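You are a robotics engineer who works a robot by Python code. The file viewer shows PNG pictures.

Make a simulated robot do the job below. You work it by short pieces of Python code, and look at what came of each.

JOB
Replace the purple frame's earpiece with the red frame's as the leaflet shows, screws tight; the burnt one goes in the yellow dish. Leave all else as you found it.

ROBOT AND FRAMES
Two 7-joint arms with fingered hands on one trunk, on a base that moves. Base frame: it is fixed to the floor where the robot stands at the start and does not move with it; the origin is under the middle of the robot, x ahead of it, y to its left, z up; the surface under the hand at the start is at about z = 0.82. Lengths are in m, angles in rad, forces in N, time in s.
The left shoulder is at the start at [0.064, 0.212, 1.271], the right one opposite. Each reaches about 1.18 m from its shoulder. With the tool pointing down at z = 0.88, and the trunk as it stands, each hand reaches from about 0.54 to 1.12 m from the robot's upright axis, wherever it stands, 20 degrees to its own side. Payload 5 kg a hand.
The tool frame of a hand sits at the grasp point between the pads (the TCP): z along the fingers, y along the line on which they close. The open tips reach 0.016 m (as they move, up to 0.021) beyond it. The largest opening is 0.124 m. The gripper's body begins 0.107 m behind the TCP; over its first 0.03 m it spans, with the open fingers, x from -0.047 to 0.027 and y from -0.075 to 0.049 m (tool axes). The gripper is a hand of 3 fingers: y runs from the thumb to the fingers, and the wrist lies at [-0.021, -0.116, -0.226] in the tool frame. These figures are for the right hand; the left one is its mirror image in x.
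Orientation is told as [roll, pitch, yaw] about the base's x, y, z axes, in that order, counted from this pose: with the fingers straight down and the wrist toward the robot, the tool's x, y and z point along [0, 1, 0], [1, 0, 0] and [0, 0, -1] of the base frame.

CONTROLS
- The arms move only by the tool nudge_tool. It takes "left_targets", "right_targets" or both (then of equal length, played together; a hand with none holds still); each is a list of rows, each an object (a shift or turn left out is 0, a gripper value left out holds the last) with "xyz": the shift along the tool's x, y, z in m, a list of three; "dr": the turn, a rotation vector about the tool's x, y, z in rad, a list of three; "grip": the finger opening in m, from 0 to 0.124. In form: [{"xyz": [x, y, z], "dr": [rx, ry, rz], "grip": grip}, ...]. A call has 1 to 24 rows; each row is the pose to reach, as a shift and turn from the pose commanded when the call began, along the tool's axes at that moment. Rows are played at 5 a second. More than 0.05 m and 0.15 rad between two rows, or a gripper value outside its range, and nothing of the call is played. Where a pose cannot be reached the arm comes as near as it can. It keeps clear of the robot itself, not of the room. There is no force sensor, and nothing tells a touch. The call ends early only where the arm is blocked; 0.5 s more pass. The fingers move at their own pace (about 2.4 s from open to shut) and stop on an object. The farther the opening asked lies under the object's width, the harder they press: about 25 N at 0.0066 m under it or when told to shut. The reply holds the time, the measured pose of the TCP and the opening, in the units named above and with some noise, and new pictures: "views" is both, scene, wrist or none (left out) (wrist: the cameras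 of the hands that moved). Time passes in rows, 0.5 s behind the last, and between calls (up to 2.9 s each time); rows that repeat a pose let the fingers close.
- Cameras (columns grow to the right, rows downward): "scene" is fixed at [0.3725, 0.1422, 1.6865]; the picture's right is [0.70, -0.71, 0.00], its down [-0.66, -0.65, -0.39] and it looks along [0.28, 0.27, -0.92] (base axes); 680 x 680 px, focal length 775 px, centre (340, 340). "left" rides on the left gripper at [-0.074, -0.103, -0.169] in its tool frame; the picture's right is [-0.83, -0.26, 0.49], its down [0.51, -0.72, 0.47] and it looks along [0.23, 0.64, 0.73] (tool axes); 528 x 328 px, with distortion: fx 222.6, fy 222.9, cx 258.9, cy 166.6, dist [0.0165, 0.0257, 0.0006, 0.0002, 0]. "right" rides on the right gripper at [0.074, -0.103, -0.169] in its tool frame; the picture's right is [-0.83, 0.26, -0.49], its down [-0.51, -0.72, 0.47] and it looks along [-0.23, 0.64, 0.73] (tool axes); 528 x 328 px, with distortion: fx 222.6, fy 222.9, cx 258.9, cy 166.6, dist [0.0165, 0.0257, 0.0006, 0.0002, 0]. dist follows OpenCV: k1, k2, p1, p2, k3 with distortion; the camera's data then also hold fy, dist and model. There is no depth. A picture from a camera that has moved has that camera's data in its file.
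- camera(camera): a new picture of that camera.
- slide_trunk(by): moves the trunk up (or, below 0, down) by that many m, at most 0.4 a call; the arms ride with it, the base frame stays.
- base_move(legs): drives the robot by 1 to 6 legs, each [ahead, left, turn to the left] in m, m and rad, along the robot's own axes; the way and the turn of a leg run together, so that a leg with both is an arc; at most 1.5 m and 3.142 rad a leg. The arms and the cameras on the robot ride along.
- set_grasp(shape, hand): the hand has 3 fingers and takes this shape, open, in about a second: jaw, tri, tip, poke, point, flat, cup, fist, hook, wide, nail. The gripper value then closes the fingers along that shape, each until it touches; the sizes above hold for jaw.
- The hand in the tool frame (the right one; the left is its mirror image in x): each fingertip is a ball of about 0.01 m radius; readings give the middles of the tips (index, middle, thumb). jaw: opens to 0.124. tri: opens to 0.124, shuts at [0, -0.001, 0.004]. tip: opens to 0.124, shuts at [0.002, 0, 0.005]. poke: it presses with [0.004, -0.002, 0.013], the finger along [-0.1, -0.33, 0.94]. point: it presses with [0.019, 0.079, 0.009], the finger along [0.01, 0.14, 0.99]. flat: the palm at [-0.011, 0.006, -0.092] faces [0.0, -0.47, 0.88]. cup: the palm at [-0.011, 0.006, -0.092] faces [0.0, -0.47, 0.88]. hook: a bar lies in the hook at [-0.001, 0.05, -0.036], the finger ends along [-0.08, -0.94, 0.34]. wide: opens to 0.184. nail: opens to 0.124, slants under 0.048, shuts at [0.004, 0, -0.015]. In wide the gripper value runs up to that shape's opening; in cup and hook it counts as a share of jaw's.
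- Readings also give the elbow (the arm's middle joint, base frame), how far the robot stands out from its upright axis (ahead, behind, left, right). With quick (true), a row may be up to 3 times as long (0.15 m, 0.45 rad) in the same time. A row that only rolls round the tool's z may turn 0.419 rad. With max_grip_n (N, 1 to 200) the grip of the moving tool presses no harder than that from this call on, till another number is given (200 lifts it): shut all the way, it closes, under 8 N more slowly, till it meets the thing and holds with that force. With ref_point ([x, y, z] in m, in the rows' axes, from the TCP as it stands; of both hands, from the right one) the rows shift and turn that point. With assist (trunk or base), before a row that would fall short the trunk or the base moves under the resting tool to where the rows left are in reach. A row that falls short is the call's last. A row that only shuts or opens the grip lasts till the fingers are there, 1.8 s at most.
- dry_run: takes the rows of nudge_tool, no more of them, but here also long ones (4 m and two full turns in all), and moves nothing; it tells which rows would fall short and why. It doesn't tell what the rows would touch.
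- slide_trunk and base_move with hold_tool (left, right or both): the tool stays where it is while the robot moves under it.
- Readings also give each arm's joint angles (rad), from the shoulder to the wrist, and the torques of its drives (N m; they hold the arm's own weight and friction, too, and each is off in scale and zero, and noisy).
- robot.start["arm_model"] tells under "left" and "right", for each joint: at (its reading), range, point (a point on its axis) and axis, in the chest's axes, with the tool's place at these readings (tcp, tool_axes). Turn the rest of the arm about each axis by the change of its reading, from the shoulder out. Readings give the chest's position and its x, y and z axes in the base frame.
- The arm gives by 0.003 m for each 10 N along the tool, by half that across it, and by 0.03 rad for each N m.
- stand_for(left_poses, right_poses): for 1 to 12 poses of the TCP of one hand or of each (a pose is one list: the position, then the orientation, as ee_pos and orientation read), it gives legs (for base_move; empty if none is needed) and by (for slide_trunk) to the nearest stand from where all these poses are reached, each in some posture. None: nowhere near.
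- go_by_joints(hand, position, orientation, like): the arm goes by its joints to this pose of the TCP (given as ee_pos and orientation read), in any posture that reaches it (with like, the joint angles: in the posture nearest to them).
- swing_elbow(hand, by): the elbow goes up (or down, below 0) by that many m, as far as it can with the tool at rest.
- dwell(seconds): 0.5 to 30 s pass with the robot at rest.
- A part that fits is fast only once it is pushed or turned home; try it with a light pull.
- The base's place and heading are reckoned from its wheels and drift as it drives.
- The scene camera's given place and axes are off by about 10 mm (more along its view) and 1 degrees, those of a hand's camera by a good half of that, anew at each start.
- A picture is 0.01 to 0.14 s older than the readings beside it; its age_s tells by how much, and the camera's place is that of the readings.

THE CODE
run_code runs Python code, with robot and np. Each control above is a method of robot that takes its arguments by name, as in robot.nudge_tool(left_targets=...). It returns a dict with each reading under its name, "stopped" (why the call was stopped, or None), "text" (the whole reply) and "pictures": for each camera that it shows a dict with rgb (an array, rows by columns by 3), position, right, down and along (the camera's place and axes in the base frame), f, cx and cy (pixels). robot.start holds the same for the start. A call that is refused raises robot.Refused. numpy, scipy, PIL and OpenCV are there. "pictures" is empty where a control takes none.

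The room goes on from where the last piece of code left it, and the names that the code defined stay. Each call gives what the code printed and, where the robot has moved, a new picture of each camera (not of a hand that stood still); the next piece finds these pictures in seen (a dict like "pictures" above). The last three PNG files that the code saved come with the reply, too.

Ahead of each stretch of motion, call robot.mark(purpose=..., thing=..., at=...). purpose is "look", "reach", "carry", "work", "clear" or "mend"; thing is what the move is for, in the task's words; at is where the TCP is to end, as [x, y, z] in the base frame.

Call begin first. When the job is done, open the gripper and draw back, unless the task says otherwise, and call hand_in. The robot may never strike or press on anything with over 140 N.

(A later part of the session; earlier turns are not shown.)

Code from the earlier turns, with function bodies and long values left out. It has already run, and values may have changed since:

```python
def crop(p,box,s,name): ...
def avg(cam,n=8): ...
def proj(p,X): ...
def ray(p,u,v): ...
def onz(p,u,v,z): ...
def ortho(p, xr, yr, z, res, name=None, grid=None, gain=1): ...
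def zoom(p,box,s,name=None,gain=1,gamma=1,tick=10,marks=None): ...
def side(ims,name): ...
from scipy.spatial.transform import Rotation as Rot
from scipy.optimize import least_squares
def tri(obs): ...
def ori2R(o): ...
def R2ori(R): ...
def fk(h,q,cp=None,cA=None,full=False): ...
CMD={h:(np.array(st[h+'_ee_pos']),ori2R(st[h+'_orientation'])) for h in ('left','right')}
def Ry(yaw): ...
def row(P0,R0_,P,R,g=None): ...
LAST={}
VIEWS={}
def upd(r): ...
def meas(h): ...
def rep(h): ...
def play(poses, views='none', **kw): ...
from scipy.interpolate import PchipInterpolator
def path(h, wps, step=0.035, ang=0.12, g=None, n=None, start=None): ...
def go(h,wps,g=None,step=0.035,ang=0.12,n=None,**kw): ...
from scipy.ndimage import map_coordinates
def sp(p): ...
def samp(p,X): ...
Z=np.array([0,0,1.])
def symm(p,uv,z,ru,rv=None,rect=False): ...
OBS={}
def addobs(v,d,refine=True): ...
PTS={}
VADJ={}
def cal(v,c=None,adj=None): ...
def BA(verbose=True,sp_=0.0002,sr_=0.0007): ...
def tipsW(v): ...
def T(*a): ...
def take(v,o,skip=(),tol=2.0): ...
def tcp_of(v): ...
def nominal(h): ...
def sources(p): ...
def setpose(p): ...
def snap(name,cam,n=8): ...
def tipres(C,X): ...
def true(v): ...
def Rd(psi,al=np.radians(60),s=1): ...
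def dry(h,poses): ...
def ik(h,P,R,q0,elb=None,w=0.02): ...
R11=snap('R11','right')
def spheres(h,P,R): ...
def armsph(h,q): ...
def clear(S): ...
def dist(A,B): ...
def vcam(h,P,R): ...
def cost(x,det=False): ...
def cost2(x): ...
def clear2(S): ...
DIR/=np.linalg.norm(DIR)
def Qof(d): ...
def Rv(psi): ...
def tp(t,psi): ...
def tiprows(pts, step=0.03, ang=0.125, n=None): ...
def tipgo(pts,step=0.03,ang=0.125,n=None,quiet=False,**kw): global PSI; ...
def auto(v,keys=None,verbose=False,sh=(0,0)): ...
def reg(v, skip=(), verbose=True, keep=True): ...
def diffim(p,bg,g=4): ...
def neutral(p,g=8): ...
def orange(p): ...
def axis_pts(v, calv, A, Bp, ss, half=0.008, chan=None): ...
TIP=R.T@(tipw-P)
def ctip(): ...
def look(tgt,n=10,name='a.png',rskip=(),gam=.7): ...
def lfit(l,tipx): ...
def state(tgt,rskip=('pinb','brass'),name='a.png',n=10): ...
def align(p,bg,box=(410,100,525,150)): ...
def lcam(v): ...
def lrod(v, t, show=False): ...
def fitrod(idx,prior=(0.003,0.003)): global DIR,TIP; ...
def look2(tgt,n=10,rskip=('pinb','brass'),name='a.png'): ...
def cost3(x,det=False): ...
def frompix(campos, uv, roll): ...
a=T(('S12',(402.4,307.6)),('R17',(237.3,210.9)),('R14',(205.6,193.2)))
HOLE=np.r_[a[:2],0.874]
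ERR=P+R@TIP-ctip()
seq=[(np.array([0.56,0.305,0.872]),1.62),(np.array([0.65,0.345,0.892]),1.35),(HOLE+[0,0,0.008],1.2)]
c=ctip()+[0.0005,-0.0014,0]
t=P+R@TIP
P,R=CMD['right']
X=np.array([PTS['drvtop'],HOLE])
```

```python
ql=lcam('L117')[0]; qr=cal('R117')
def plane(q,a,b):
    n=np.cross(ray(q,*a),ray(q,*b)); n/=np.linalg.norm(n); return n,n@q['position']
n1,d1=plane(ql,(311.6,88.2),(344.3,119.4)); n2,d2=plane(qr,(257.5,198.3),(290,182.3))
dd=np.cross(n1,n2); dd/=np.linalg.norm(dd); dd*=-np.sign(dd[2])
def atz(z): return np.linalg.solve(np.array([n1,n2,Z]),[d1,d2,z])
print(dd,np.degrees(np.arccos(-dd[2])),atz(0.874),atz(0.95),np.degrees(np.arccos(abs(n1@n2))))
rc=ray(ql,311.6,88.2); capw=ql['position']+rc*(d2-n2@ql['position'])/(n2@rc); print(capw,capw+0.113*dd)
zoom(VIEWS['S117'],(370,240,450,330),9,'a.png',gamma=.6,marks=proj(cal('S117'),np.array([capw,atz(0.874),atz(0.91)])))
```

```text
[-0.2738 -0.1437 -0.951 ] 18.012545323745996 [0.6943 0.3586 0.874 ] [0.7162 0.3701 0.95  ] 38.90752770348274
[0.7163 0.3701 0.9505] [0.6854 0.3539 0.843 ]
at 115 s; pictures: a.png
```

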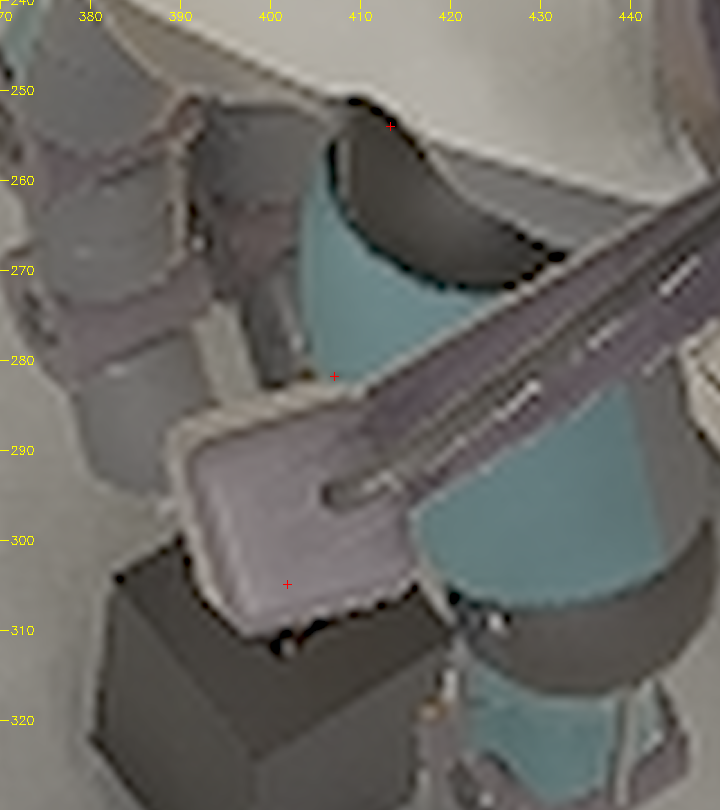

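```python
AL=np.radians(79)
def Rlean(psi,d):
    ax=np.cross([0,0,-1.],d); a=np.arccos(-d[2]); return Rot.from_rotvec(ax/(np.linalg.norm(ax)+1e-12)*a).as_matrix()@Rd(psi,AL)
G=capw+0.028*dd; Rt=Rlean(1.4,dd); GT=np.array([0,-0.0005,0.0035]); Pt=G-Rt@GT+np.array([0.0008,-0.001,0.0005])
P,R=CMD['right']; Rm=Rot.from_rotvec(0.3*Rot.from_matrix(Rt@R.T).as_rotvec()).as_matrix()@R
rows=path('right',[(P+0.6*(Pt-P),Rm),(Pt,Rt)],g=0.05,ang=0.11)
rod=np.array([np.r_[capw+s*dd,0.005] for s in np.arange(0,0.08,0.005)])
def fingers(P,R,g): 
    a=g/2+0.01; L=np.array([[0.012,a,0.004],[-0.012,a,0.004],[0,-a,0.003],[0.012,a+0.012,-0.02],[-0.012,a+0.012,-0.02],[0,-a-0.003,-0.025],[0,-a,-0.05],[0,0,-0.09]]); return np.c_[P+L@R.T,np.full(len(L),0.01)]
print([round(dist(fingers(p,r,0.05),rod),3) for p,r,_ in rows],[clear2(spheres('right',p,r)).tolist() for p,r,_ in rows[::4]])
print(dry('right',[(p,r) for p,r,_ in rows]))
robot.mark(purpose='mend',thing='screwdriver',at=Pt.tolist())
play({'right':rows}); rep('right')
snap('R118','right'); reg('R118'); snap('L118','left'); snap('S118','scene')
X=np.array([capw,G,atz(0.874)])
side([zoom(VIEWS['R118'],(205,160,305,240),6,gamma=.7,marks=proj(cal('R118'),X)),zoom(VIEWS['S118'],(370,235,450,325),5.3,gamma=.7,marks=proj(cal('S118'),X)),zoom(VIEWS['L118'],(300,70,360,140),6,gamma=.8,marks=proj(ql,X))],'a.png')
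```

```text
[np.float64(0.0), np.float64(0.003), np.float64(0.007), np.float64(0.01), np.float64(0.012), np.float64(0.013), np.float64(0.015), np.float64(0.016), np.float64(0.017), np.float64(0.018), np.float64(0.019), np.float64(0.019), np.float64(0.02), np.float64(0.02)] [[0.109, 0.069, 0.093, 0.007], [0.095, 0.079, 0.092, 0.021], [0.09, 0.084, 0.093, 0.028], [0.092, 0.085, 0.093, 0.031]]
every row is in reach
right t 118.4 pos [0.7063 0.3684 0.9258] ori [-1.125, 0.19, 1.428] err mm [-0.2  2.1  0.1] rot mrad [-1.  1.  4.] gap 0.0503 elbow [0.5034, -0.1355, 1.0946] 
   q [1.616, -0.08, -1.639, 1.552, 0.115, -1.192, -0.037] tau [39.69, -7.01, 19.35, 5.33, -1.11, 0.79, 0.4] stopped None
R118 ['sp5'] rms 0.02 [-0.5  0.7 -0.1  0.2  0.1 -0.1]
at 118 s; pictures: scene, right, a.png
```

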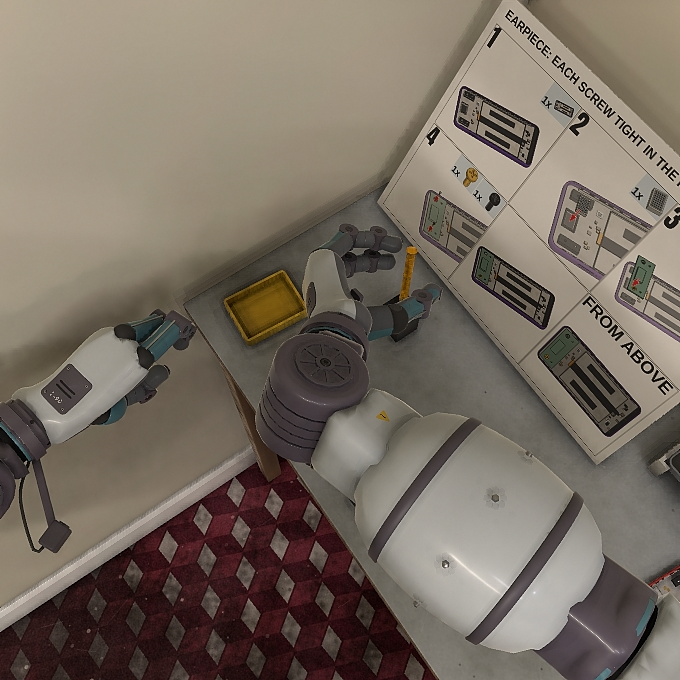

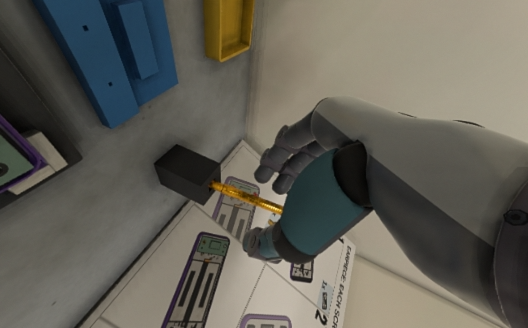

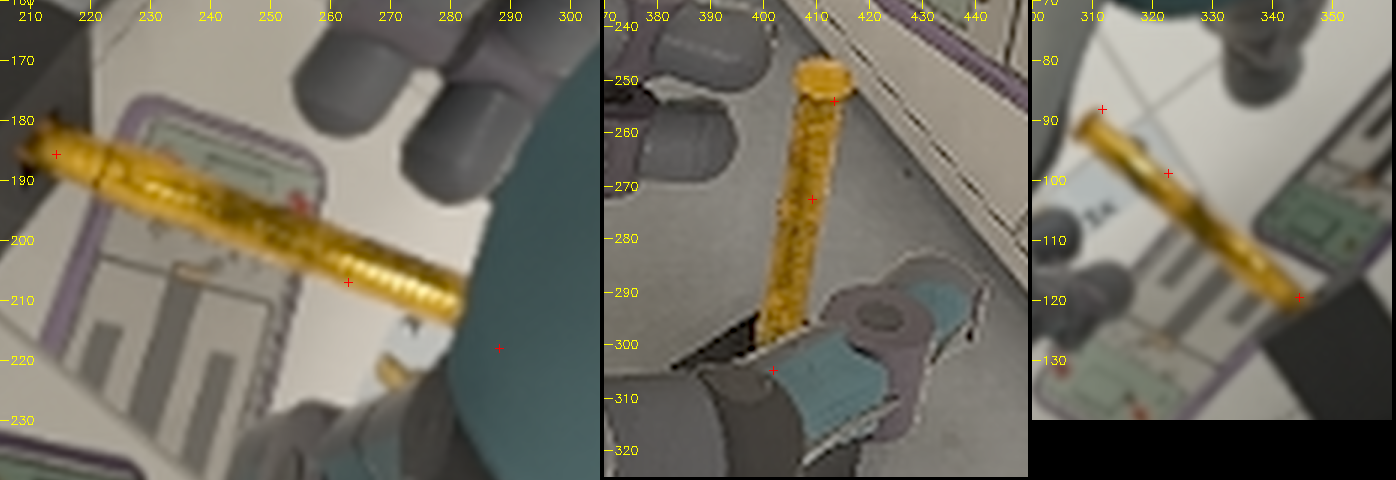

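```python
for k in list(OBS):
    if k[0]=='R118': OBS.pop(k)
VADJ['R118']=np.zeros(6); print(auto('R118',verbose=True).keys(),proj(cal('R118'),np.array([PTS['hole1'],PTS['hole2'],HOLE])))
qr=cal('R118'); qs=cal('S118'); ql=lcam('L118')[0]
pl=[plane(qs,(411.4,249.6),(403,298)),plane(qr,(215,185.2),(281,210.2)),plane(ql,(308.8,91.3),(343,119.7))]
def atz(z):
    A=np.array([p[0][:2] for p in pl]); b=np.array([p[1]-p[0][2]*z for p in pl]); x=np.linalg.lstsq(A,b,rcond=None)[0]; print(np.round((A@x-b)*1e3,2),end=' '); return np.r_[x,z]
a0,a1=atz(0.88),atz(0.94); dd=(a0-a1)/np.linalg.norm(a0-a1); capw,e_=tri([(qs,np.array([411.4,249.6])),(ql,np.array([308.8,91.3]))]); print(a0,a1,dd,capw,e_)
G=a1+dd*((capw-a1)@dd+0.028); P,R=true('R118'); print('in tool',R.T@(G-P),R.T@dd)
zoom(VIEWS['R118'],(40,0,260,150),5,'a.png',gamma=.7,marks=proj(qr,np.array([PTS['hole1'],PTS['hole2'],PTS['sp5']])))
```

```text
{'hole1': [-0.72, 3.06], 'hole2': [-0.47, 2.19], 'sp2': [1.64, 0.42], 'sp5': [-0.3, 1.21]}
dict_keys(['hole1', 'hole2', 'sp2', 'sp5']) [[ 85.8018  24.6547]
 [110.3943  81.4892]
 [213.2407 185.6073]]
[-0.34 -0.45 -0.14] [-0.23 -0.31 -0.1 ] [0.6988 0.3612 0.88  ] [0.7179 0.3744 0.94  ] [-0.2976 -0.2038 -0.9327] [0.7197 0.3762 0.949 ] [array([-0.2, -0.3]), array([ 0.2, -0.1])]
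in tool [-0.0001  0.005   0.0069] [ 0.9825 -0.0627  0.1755]
at 118 s; pictures: a.png
```

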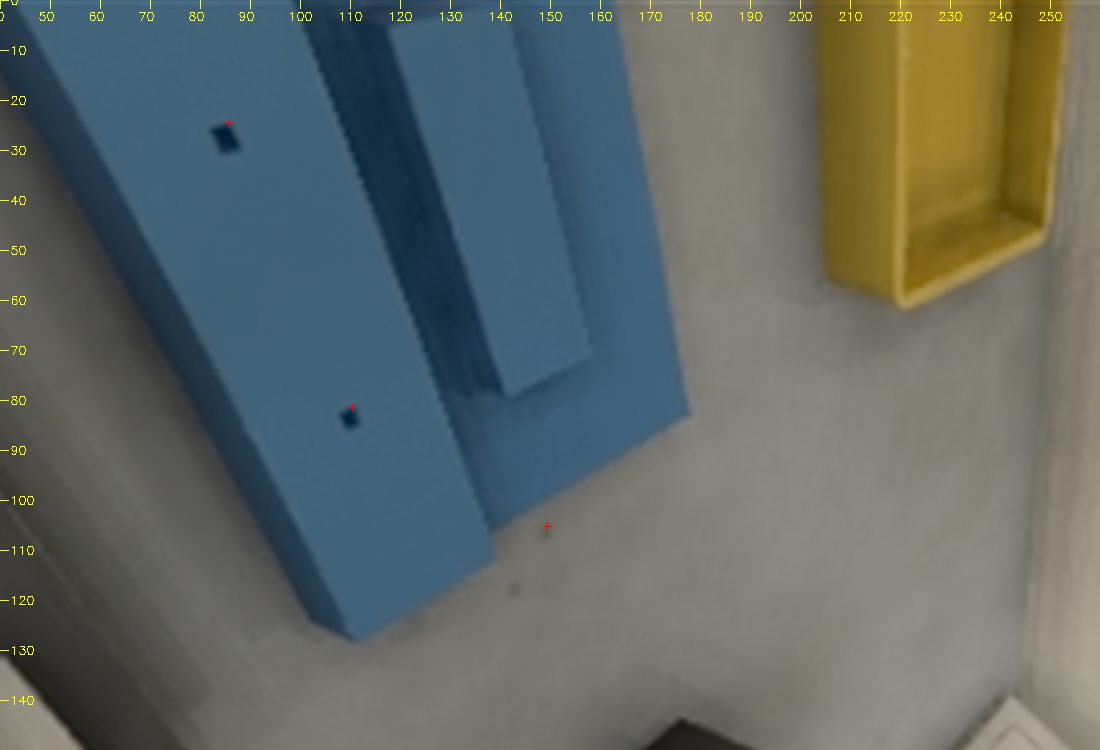

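```python
take('R118',auto('R118'),skip=('sp2',),tol=4); BA(False,sp_=0.0005,sr_=0.0012); print(VADJ['R118']*1e3,PTS['brass'],PTS['hole1'],PTS['hole2'])
qr=cal('R118'); qs=cal('S118')
pl=[plane(qs,(411.4,249.6),(403,298)),plane(qr,(215,185.2),(281,210.2)),plane(ql,(308.8,91.3),(343,119.7))]
a0,a1=atz(0.88),atz(0.94); dd=(a0-a1)/np.linalg.norm(a0-a1); capw,e_=tri([(qs,np.array([411.4,249.6])),(ql,np.array([308.8,91.3]))])
G=a1+dd*((capw-a1)@dd+0.028); P,R=true('R118'); print('in tool',R.T@(G-P),R.T@dd)
Pc,Rc=CMD['right']; Rt=Rlean(1.4,dd); Pt=G-Rt@GT-(P-Pc)
go('right',[(Pt,Rt)],g=0.022,n=6); print(LAST['right_fingertips'])
snap('R119','right'); take('R119',auto('R119',verbose=True),skip=('sp2',),tol=4); BA(False,sp_=0.0005,sr_=0.0012); snap('S119','scene')
P,R=true('R119'); print('in tool',R.T@(G-P),R.T@dd)
X=np.vstack([capw,G,tipsW('R119')])
side([zoom(VIEWS['R119'],(205,160,305,240),7,gamma=.7,marks=proj(cal('R119'),X)),zoom(VIEWS['S119'],(370,230,450,310),7,gamma=.7,marks=proj(cal('S119'),X))],'a.png')
```

```text
[-0.775   0.6473  0.1958  0.2107  0.608  -1.4477] [0.5337 0.2932 0.8413] [0.5604 0.3534 0.8276] [0.5879 0.3482 0.8276]
[0.11 0.15 0.05] [0.19 0.25 0.08] in tool [-0.0001  0.0047  0.0069] [ 0.9824 -0.063   0.1759]
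right t 120.0 pos [0.7098 0.3724 0.9239] ori [-1.111, 0.254, 1.439] err mm [-0.5  1.6  0.5] rot mrad [-0. -3.  5.] gap 0.0229 elbow [0.504, -0.1254, 1.0993] 
   q [1.634, -0.106, -1.641, 1.511, 0.18, -1.197, -0.096] tau [39.37, -7.28, 18.62, 3.88, -1.26, 0.61, 0.34] stopped None
[[0.0119, 0.019, 0.0043], [-0.0117, 0.0196, 0.0042], [-0.0001, -0.019, 0.0033]]
{'hole1': [0.9, 1.32], 'hole2': [0.46, 0.96], 'sp2': [0.23, 0.45], 'sp5': [0.45, 0.53]}
in tool [ 0.0003 -0.0004  0.0022] [0.9827 0.0008 0.1854]
at 120 s; pictures: scene, right, a.png
```

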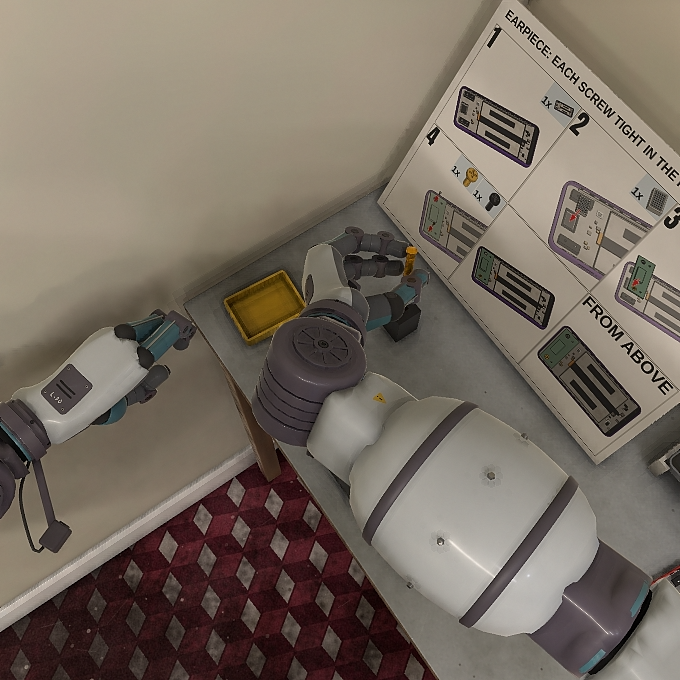

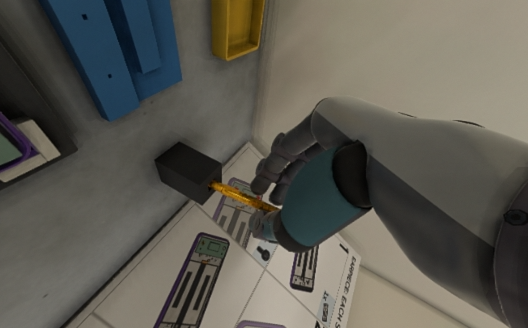

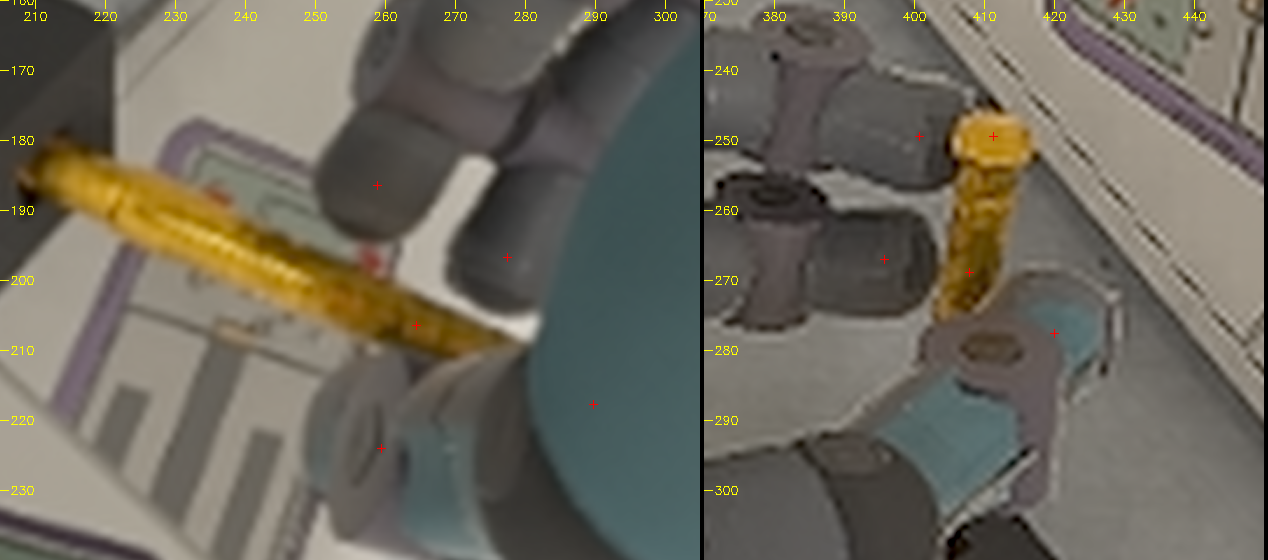

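```python
P,R=CMD['right']; P=P-0.0013*R[:,2]
robot.mark(purpose='reach',thing='screwdriver',at=P.tolist())
play({'right':[(P,R,None),(P,R,0.0),(P,R,0.0)]},max_grip_n=20); rep('right'); print(LAST['right_fingertips'])
snap('R120','right'); take('R120',auto('R120',verbose=True),skip=('sp2',),tol=4); BA(False,sp_=0.0005,sr_=0.0012); snap('S120','scene')
P,R=true('R120'); print('in tool',R.T@(G-P),R.T@dd)
X=np.vstack([capw,G,tipsW('R120')])
side([zoom(VIEWS['R120'],(205,160,305,240),7,gamma=.7,marks=proj(cal('R120'),X)),zoom(VIEWS['S120'],(370,230,450,310),7,gamma=.7,marks=proj(cal('S120'),X))],'a.png')
```

```text
right t 121.7 pos [0.7091 0.3732 0.9234] ori [-1.109, 0.253, 1.439] err mm [-0.   2.1 -0.5] rot mrad [ 1. -1.  5.] gap 0.0039 elbow [0.5037, -0.1247, 1.1037] 
   q [1.632, -0.106, -1.641, 1.511, 0.18, -1.197, -0.096] tau [39.8, -6.84, 19.04, 4.79, -1.34, 0.62, 0.21] stopped None
[[0.0115, 0.0099, 0.005], [-0.0131, 0.0091, 0.0036], [0.0004, -0.0143, 0.003]]
{'hole1': [0.18, 1.44], 'hole2': [-0.04, 0.85], 'sp2': [-0.07, 0.27], 'sp5': [-0.18, 0.55]}
in tool [-0.0002 -0.0011  0.0028] [0.9823 0.0003 0.1873]
at 122 s; pictures: scene, right, a.png
```

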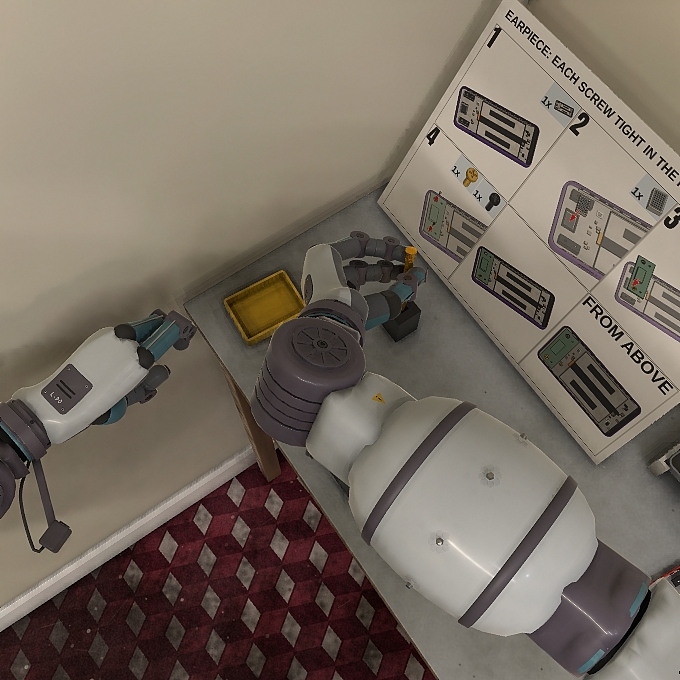

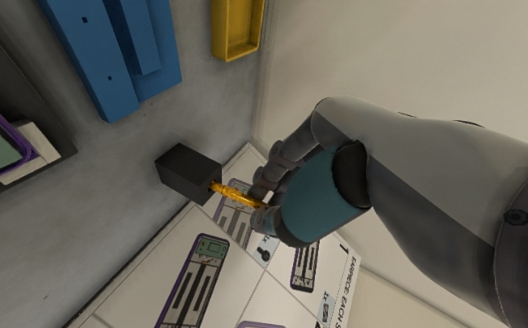

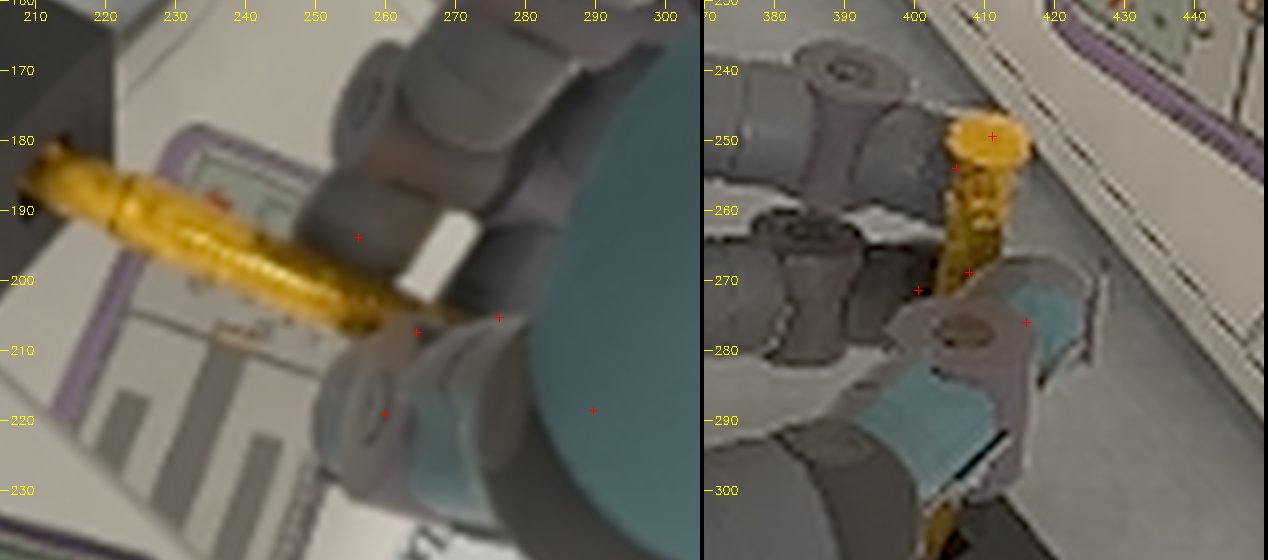

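```python
P,R=CMD['right']
robot.mark(purpose='carry',thing='screwdriver',at=(P-0.022*dd).tolist())
go('right',[(P-0.022*dd+np.array([-0.0012,-0.001,0]),R)],step=0.007); print(LAST['right_fingertips'])
snap('R121','right'); take('R121',auto('R121',verbose=True),skip=('sp2',),tol=4); BA(False,sp_=0.0005,sr_=0.0012); snap('S121','scene'); snap('L121','left')
P0_,R0_=true('R120'); P,R=true('R121'); TIP=R0_.T@(capw+0.113*dd-P0_); DIR=R0_.T@dd; print(TIP,DIR)
X=np.array([P+R@(TIP-s*DIR) for s in (0,0.0234,0.113)])
side([zoom(VIEWS['R121'],(180,160,285,230),7,gamma=.7,marks=proj(cal('R121'),X)),zoom(VIEWS['S121'],(375,215,455,320),5.5,gamma=.7,marks=proj(cal('S121'),X))],'a.png')
```

```text
right t 122.9 pos [0.7148 0.3756 0.9449] ori [-1.109, 0.253, 1.441] err mm [0.3 1.1 0.5] rot mrad [ 1. -1.  7.] gap 0.0039 elbow [0.5088, -0.1233, 1.1124] 
   q [1.655, -0.112, -1.614, 1.513, 0.209, -1.206, -0.12] tau [39.36, -6.52, 18.8, 4.89, -1.24, 0.54, 0.18] stopped None
[[0.0115, 0.0099, 0.005], [-0.0131, 0.0091, 0.0036], [0.0004, -0.0143, 0.003]]
{'hole2': [1.78, 1.92], 'sp2': [1.83, 0.35], 'sp5': [1.21, 1.16]}
[ 0.0834 -0.0013  0.0183] [0.9823 0.0003 0.1872]
at 123 s; pictures: scene, right, a.png
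```

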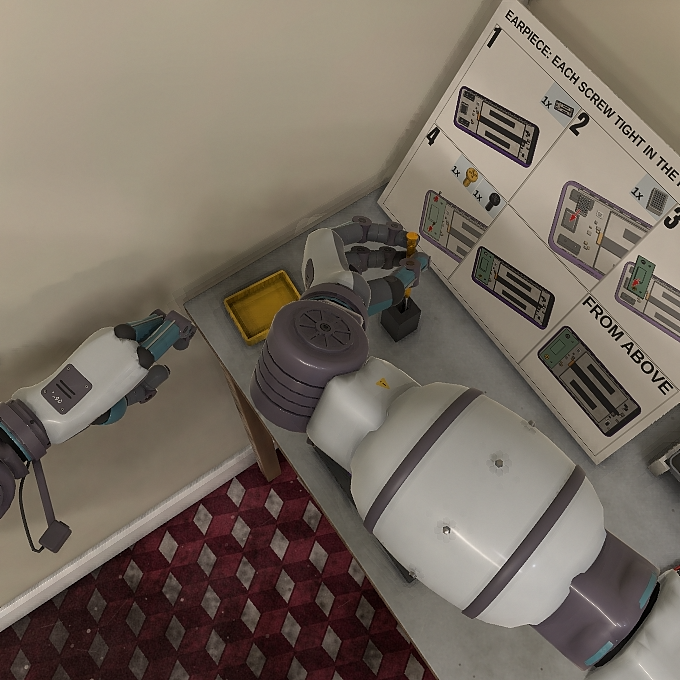

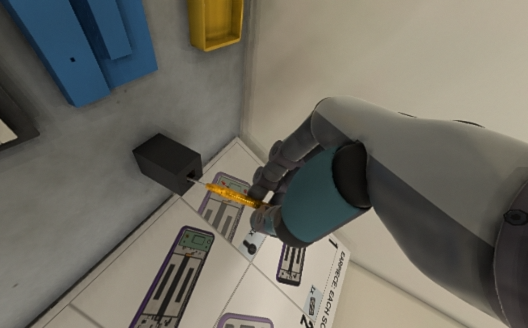

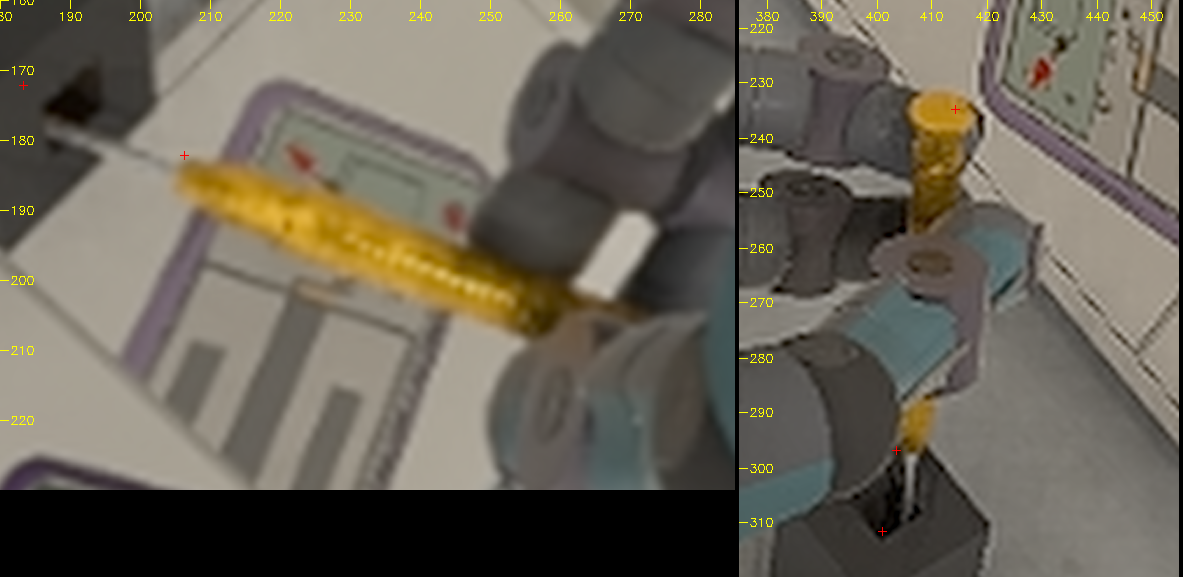

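```python
qr=cal('R121'); qs=cal('S121'); ql=lcam('L121')[0]
pl=[plane(qs,(411.8,235.3),(405.4,309)),plane(qr,(187,178.3),(255,203.3))]
a0,a1=atz(0.874),atz(0.95); d2=(a0-a1)/np.linalg.norm(a0-a1); P,R=true('R121')
print(a0-HOLE,R.T@d2,DIR, np.degrees(np.arccos(abs(pl[0][0]@pl[1][0]))))
ce=T(('S121',(406.4,297)),('R121',(205,185.2))); print(R.T@(ce-P),TIP-0.0234*DIR)
X=np.array([ce+s*d2 for s in (0.0234,0,-0.0896)])
side([zoom(VIEWS['L121'],(295,60,360,135),8,gamma=.8,marks=proj(ql,X)),zoom(VIEWS['S121'],(390,285,420,320),16,gamma=.5,marks=proj(qs,X),tick=5)],'a.png')
```

```text
[-0.  0.] [-0.  0.] [ 0.005  -0.0007  0.    ] [ 0.969  -0.0317  0.2451] [0.9823 0.0003 0.1872] 16.323208328241357
[0.7001 0.3586 0.8866] [[0.0, 0.0], [0.0, -0.0]]
[ 0.0599 -0.0034  0.0166] [ 0.0604 -0.0013  0.014 ]
at 123 s; pictures: a.png
```

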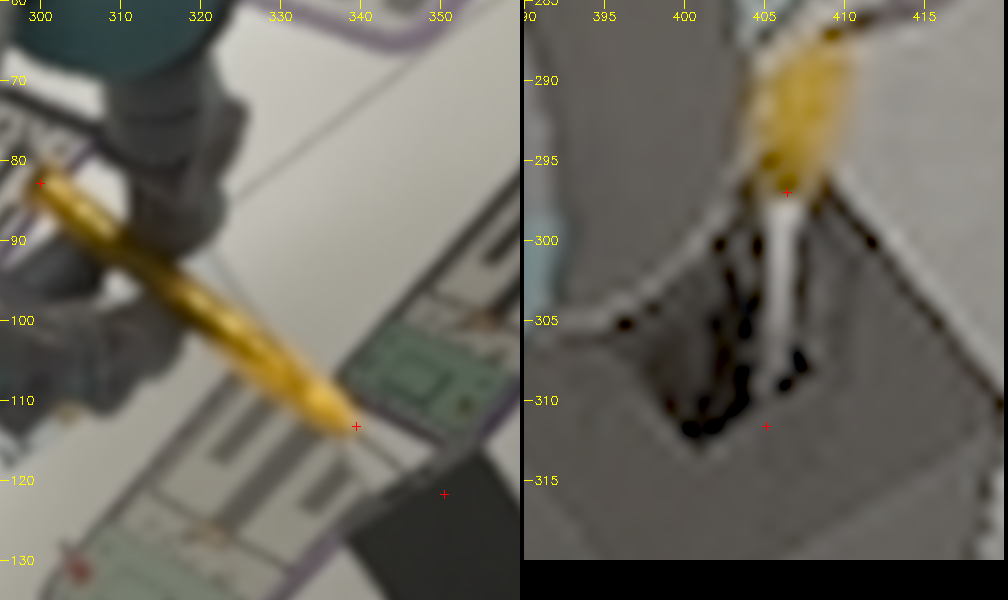

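```python
P,R=CMD['right']
robot.mark(purpose='mend',thing='screwdriver',at=(P+[-0.006,0,0]).tolist())
go('right',[(P+np.array([-0.006,0.0003,-0.001]),R)],n=4); print(LAST['right_fingertips'])
snap('R122','right'); reg('R122'); snap('S122','scene')
side([zoom(VIEWS[v],(180,165,265,215),7.5,gamma=.7) for v in('R121','R122')],'a.png')
side([zoom(VIEWS[v],(385,225,430,320),8,gamma=.6) for v in('S121','S122')],'b.png')
```

```text
right t 124.2 pos [0.7094 0.3772 0.9436] ori [-1.109, 0.253, 1.439] err mm [0.9 2.4 0.2] rot mrad [ 1. -1.  5.] gap 0.0039 elbow [0.5082, -0.1223, 1.1092] 
   q [1.648, -0.112, -1.618, 1.522, 0.201, -1.216, -0.115] tau [39.95, -6.56, 18.89, 3.86, -1.44, 0.53, 0.3] stopped None
[[0.0115, 0.0099, 0.005], [-0.0131, 0.0091, 0.0036], [0.0004, -0.0143, 0.003]]
R122 ['hole1', 'hole2', 'sp2', 'sp5'] rms 0.04 [-0.8  0.5  0.4 -0.3 -0.2  0.5]
at 124 s; pictures: scene, right, a.png, b.png
```

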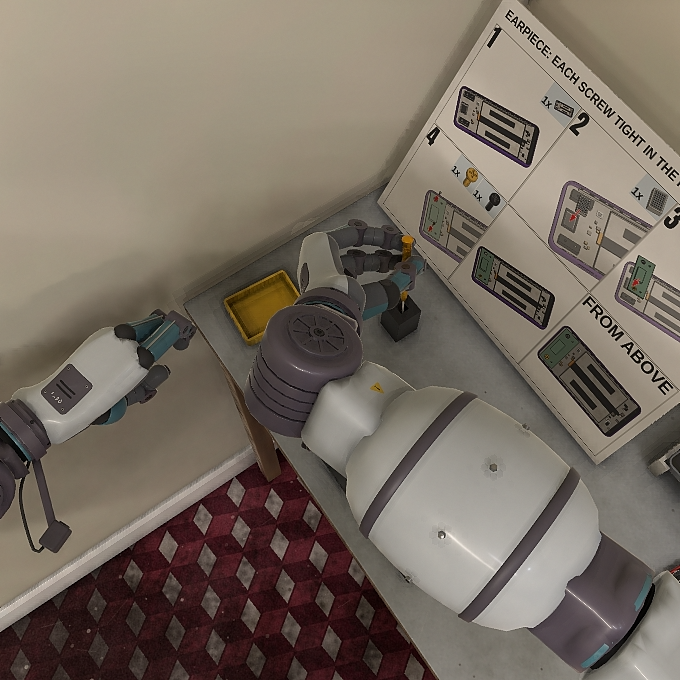

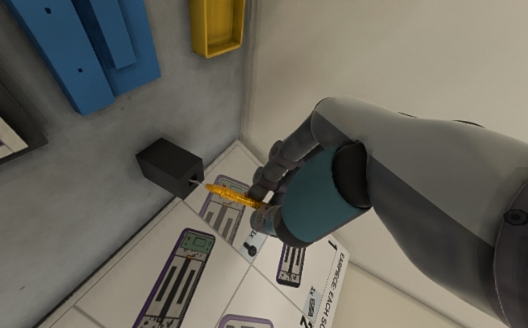

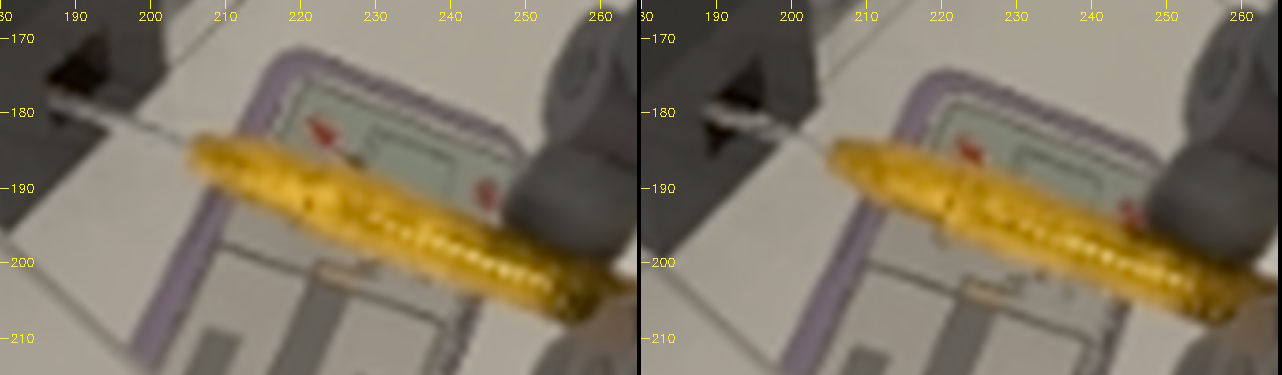

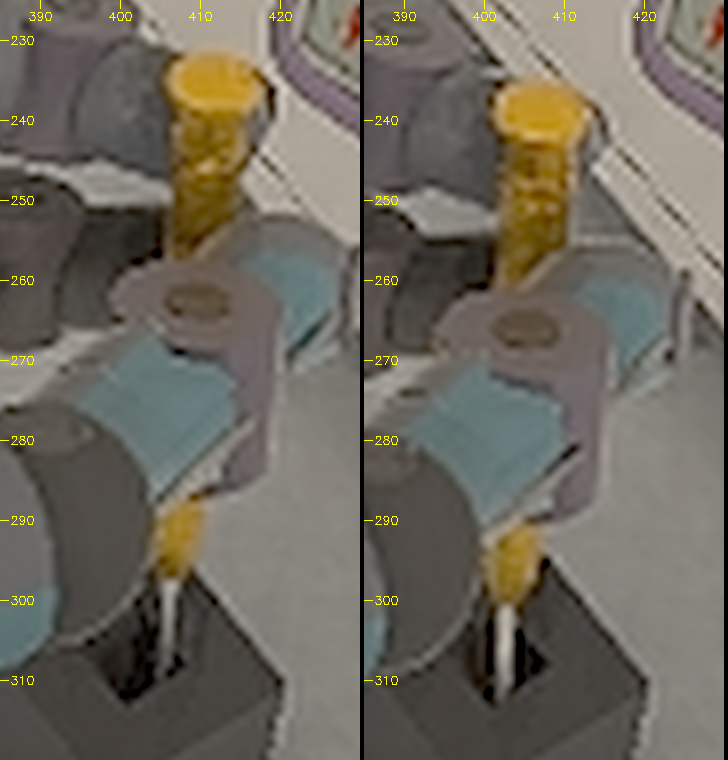

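```python
upd(robot.dwell(seconds=6)); print(LAST['right_fingertips'],LAST['right_finger_gap'])
snap('R123','right'); reg('R123'); snap('S123','scene')
side([zoom(VIEWS[v],(180,165,265,215),7.5,gamma=.7) for v in('R122','R123')],'a.png')
side([zoom(VIEWS[v],(385,225,430,320),8,gamma=.6) for v in('S122','S123')],'b.png')
```

```text
[[0.0115, 0.0099, 0.005], [-0.0122, 0.0094, 0.0051], [0.0003, -0.0126, 0.0035]] 0.0017
R123 ['hole1', 'hole2', 'sp2', 'sp5'] rms 0.03 [-1.   0.2 -0.1 -0.1 -0.2  0.5]
at 130 s; pictures: scene, a.png, b.png
```

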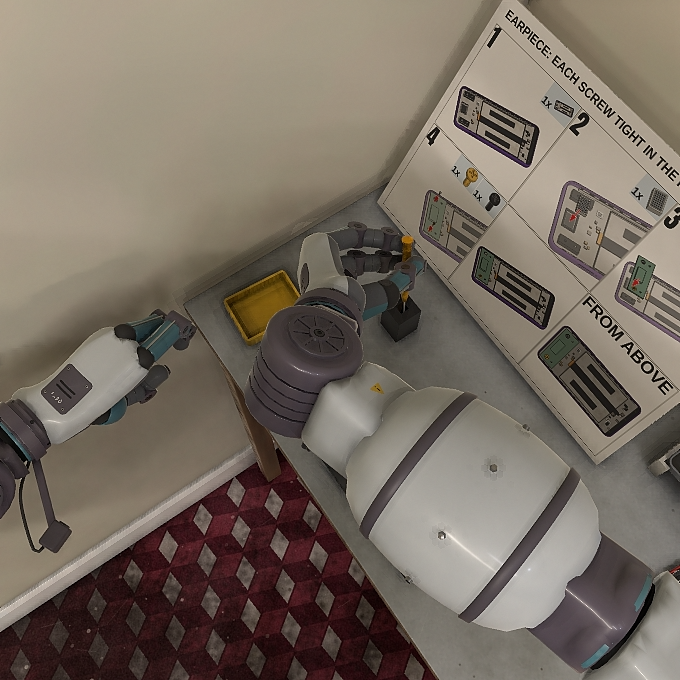

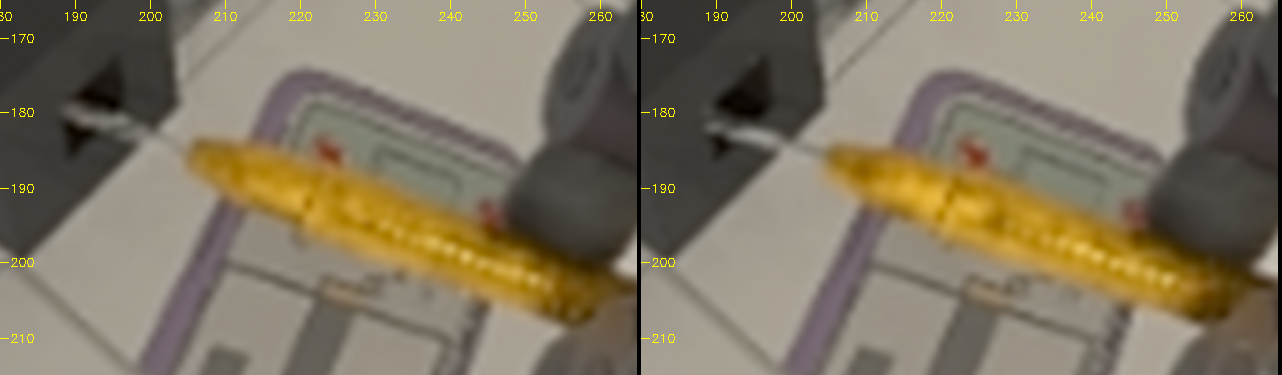

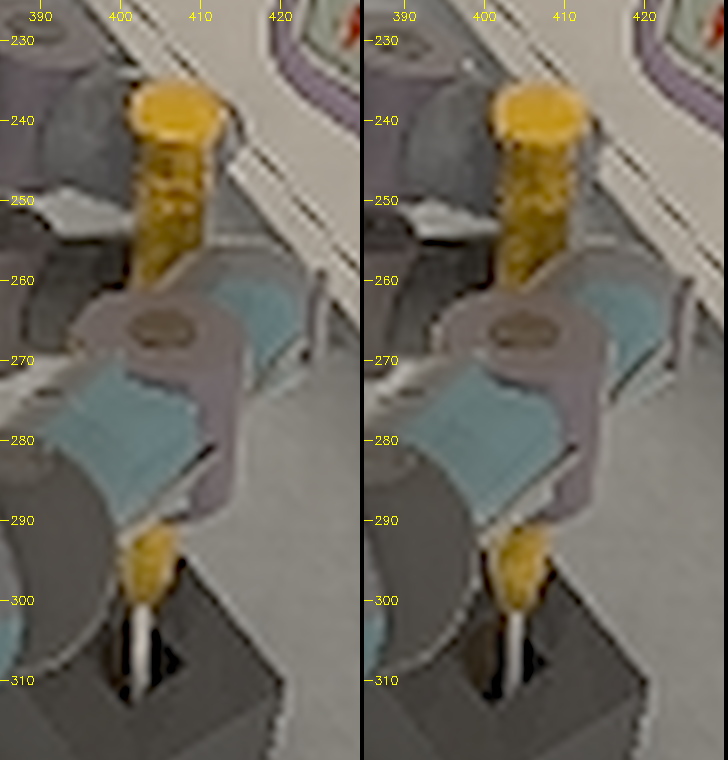

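```python
snap('L123','left',16)
def edgeline(q,p,A,Bp,ss,half=0.008):
    o=orange(p); d=(Bp-A)/np.linalg.norm(Bp-A); tt=np.linspace(-half,half,121); pts=[]
    for s in ss:
        c=A+d*s; n=np.cross(d,c-q['position']); n/=np.linalg.norm(n); uv=proj(q,c+np.outer(tt,n)); val=map_coordinates(o,[uv[:,1],uv[:,0]],order=1,mode='nearest')
        lo=max(val[:8].mean(),val[-8:].mean()); hi=np.percentile(val,75); w=np.clip((val-lo)/(hi-lo+1e-9),0.25,0.6)-0.25
        if hi-lo>0.35: pts.append((s,(w*tt).sum()/w.sum()))
    pts=np.array(pts); c=least_squares(lambda c:(np.polyval(c,pts[:,0])-pts[:,1])*1e4,[0,0],loss='soft_l1',f_scale=0.7).x
    n=np.cross(d,A-q['position']); n/=np.linalg.norm(n); X0=A+c[1]*n; X1=A+0.08*d+np.polyval(c,0.08)*n
    nn=np.cross(X0-q['position'],X1-q['position']); nn/=np.linalg.norm(nn); return nn,nn@q['position']
def rod2(r,l,tipw,dw,rs=np.arange(0.026,0.066,0.001),ls=np.arange(0.026,0.066,0.001)):
    for it in range(2):
        p1=edgeline(cal(r),VIEWS[r],tipw,tipw-dw,rs); p2=edgeline(lcam(l)[0],VIEWS[l],tipw,tipw-dw,ls)
        d=np.cross(p1[0],p2[0]); ang=np.degrees(np.arcsin(np.linalg.norm(d))); d/=np.linalg.norm(d); d*=np.sign(d@dw)
        tipw=np.linalg.solve(np.array([p1[0],p2[0],dw]),[p1[1],p2[1],dw@tipw]); dw=d
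    return tipw,dw,ang
for r,l in (('R118','L118'),('R121','L121'),('R123','L123')):
    P,R=true(r); t0=(P+R@TIP) if r!='R118' else capw+0.113*dd; t,d,ang=rod2(r,l,t0,R@DIR if r!='R118' else dd)
    print(r,'ang',round(ang),'tip',t,'at rim',np.round(((t+d*(0.873-t[2])/d[2])-HOLE)*1e3,1),'tool',R.T@(t-P),R.T@d,'at grip',R.T@(t-0.085*d-P))
zoom(VIEWS['R123'],(178,165,208,192),28,'a.png',gamma=.5,tick=5)
```

```text
R118 ang 30 tip [0.6862 0.3542 0.8433] at rim [ 2.5  3.6 -1. ] tool [0.0836 0.     0.0216] [ 0.9814 -0.0475  0.1862] at grip [0.0002 0.0041 0.0057]
R121 ang 30 tip [0.6955 0.354  0.864 ] at rim [ 5.  -0.5 -1. ] tool [ 0.0825 -0.0027  0.0233] [ 0.9663 -0.0169  0.2567] at grip [ 0.0003 -0.0013  0.0015]
R123 ang 30 tip [0.6907 0.3525 0.8622] at rim [ 0.6 -1.2 -1. ] tool [ 0.0822 -0.0045  0.0245] [ 0.9634 -0.043   0.2644] at grip [ 0.0003 -0.0009  0.002 ]
at 130 s; pictures: a.png
```

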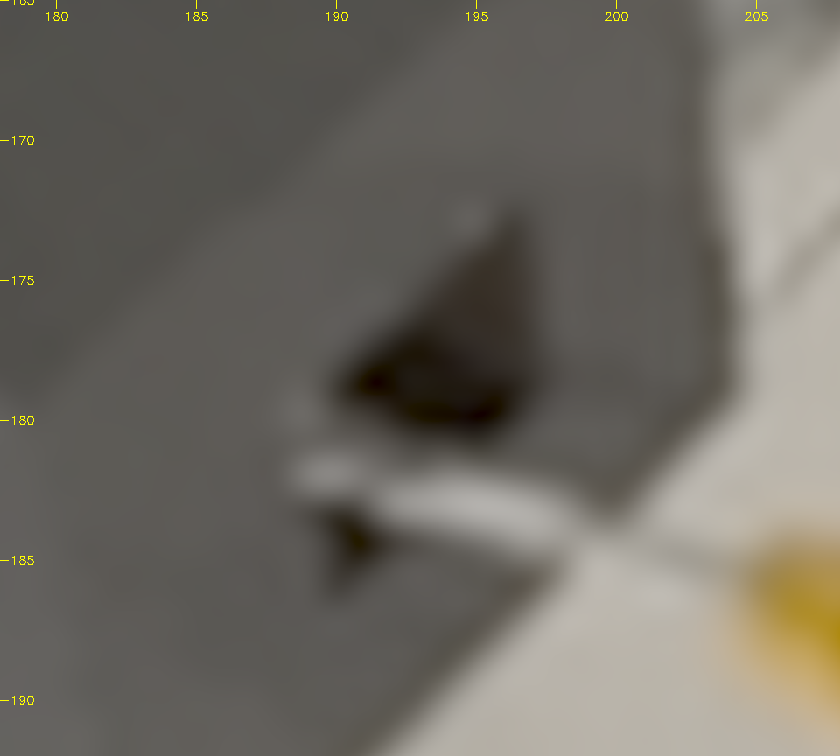

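```python
TIP=np.array([0.0822,-0.0045,0.0245]); DIR=np.array([0.9634,-0.043,0.2644]); DIR/=np.linalg.norm(DIR)
B=PTS['brass'].copy()
for t,ps in (([0.645,0.338,0.85],1.46),([0.635,0.334,0.85],1.46),([0.635,0.334,0.85],1.55),([0.63,0.33,0.848],1.4)):
    Pp,Rp,_=tp(t,ps); q=vcam('right',Pp,Rp); print(t,ps,q['position'],np.linalg.norm(q['position']-B),proj(q,np.array([B,PTS['black']])).round(),clear2(spheres('right',Pp,Rp)))
Pc,Rc=CMD['right']; t0=ctip(); Rt=Rv(1.46); rv=Rot.from_matrix(Rt@Rc.T).as_rotvec(); d0=Rc@DIR
T_=np.array([t0,t0-0.013*d0+[0,0.001,0],[0.694,0.356,0.886],[0.662,0.344,0.882],[0.635,0.334,0.85]]); fr=[0,0.1,0.45,0.9,1]
f=PchipInterpolator([0,0.2,0.42,0.68,1],np.c_[T_,fr]); N=16; t=np.arange(1,N+1)/N; X=f(0.7*t+0.3*(3*t*t-2*t**3))
rows=[]
for x in X: Ri=Rot.from_rotvec(rv*x[3]).as_matrix()@Rc; rows.append((x[:3]-Ri@TIP,Ri,None))
print(X[:,:3].round(3).tolist(),dry('right',[(p,r) for p,r,_ in rows]))
robot.mark(purpose='carry',thing='screwdriver',at=rows[-1][0].tolist())
play({'right':rows}); PSI=1.46; rep('right'); print(LAST['right_fingertips'])
snap('R124','right',16); o=auto('R124',verbose=True); snap('L124','left'); snap('S124','scene')
P,R=true('R124'); ub=proj(cal('R124'),B).round(); 
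side([zoom(R11,(44,214,76,246),19,gamma=.8,tick=5),zoom(VIEWS['R124'],(ub[0]-20,ub[1]-20,ub[0]+20,ub[1]+20),15.2,gamma=.8,tick=5)],'a.png')
zoom(VIEWS['R124'],(165,160,275,220),9,'b.png',gamma=.7,marks=proj(cal('R124'),np.array([P+R@(TIP-s*DIR) for s in(0,0.0234,0.06)])))
```

```text
[0.645, 0.338, 0.85] 1.46 [0.4457 0.2427 0.9016] 0.11791738102491203 [[105. 133.]
 [121. 196.]] [0.139 0.063 0.148 0.05 ]
[0.635, 0.334, 0.85] 1.46 [0.4357 0.2387 0.9016] 0.1272158937373767 [[117. 141.]
 [129. 197.]] [0.145 0.066 0.157 0.056]
[0.635, 0.334, 0.85] 1.55 [0.4451 0.2211 0.9016] 0.12904158536468627 [[127. 123.]
 [132. 188.]] [0.15  0.063 0.155 0.057]
[0.63, 0.33, 0.848] 1.4 [0.4253 0.2468 0.8996] 0.13139735980745995 [[123. 154.]
 [136. 202.]] [0.146 0.069 0.161 0.056]
[[0.691, 0.353, 0.866], [0.692, 0.354, 0.869], [0.693, 0.356, 0.873], [0.693, 0.356, 0.876], [0.694, 0.356, 0.881], [0.694, 0.356, 0.885], [0.694, 0.356, 0.886], [0.688, 0.354, 0.886], [0.678, 0.35, 0.884], [0.667, 0.346, 0.883], [0.659, 0.343, 0.881], [0.653, 0.34, 0.877], [0.647, 0.338, 0.871], [0.642, 0.337, 0.864], [0.638, 0.335, 0.857], [0.635, 0.334, 0.85]] every row is in reach
right t 133.8 pos [0.6328 0.3366 0.9358] ori [-1.303, -0.044, 1.494] err mm [-0.4  1.6 -0.1] rot mrad [ 1. -0.  1.] gap 0.002 elbow [0.4862, -0.2021, 1.0439] 
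   q [1.51, 0.054, -1.71, 1.82, -0.323, -1.218, 0.162] tau [33.69, -7.82, 18.62, 6.76, -1.5, 0.21, 0.26] stopped None
[[0.0139, 0.0091, 0.0051], [-0.013, 0.0092, 0.0052], [0.0003, -0.0126, 0.0035]]
{'brass': [-0.82, 3.93], 'black': [-2.1, -2.48], 'pinb': [-5.34, 1.14], 'pink': [-2.17, -2.12], 'hole1': [1.38, 0.57], 'hole2': [1.21, 0.31], 'sp1': [0.81, 4.74], 'sp2': [1.52, -0.71], 'sp4': [1.55, 1.27], 'sp5': [-3.12, 0.15], 'sp6': [0.92, 1.02]}
at 134 s; pictures: scene, right, a.png, b.png
```

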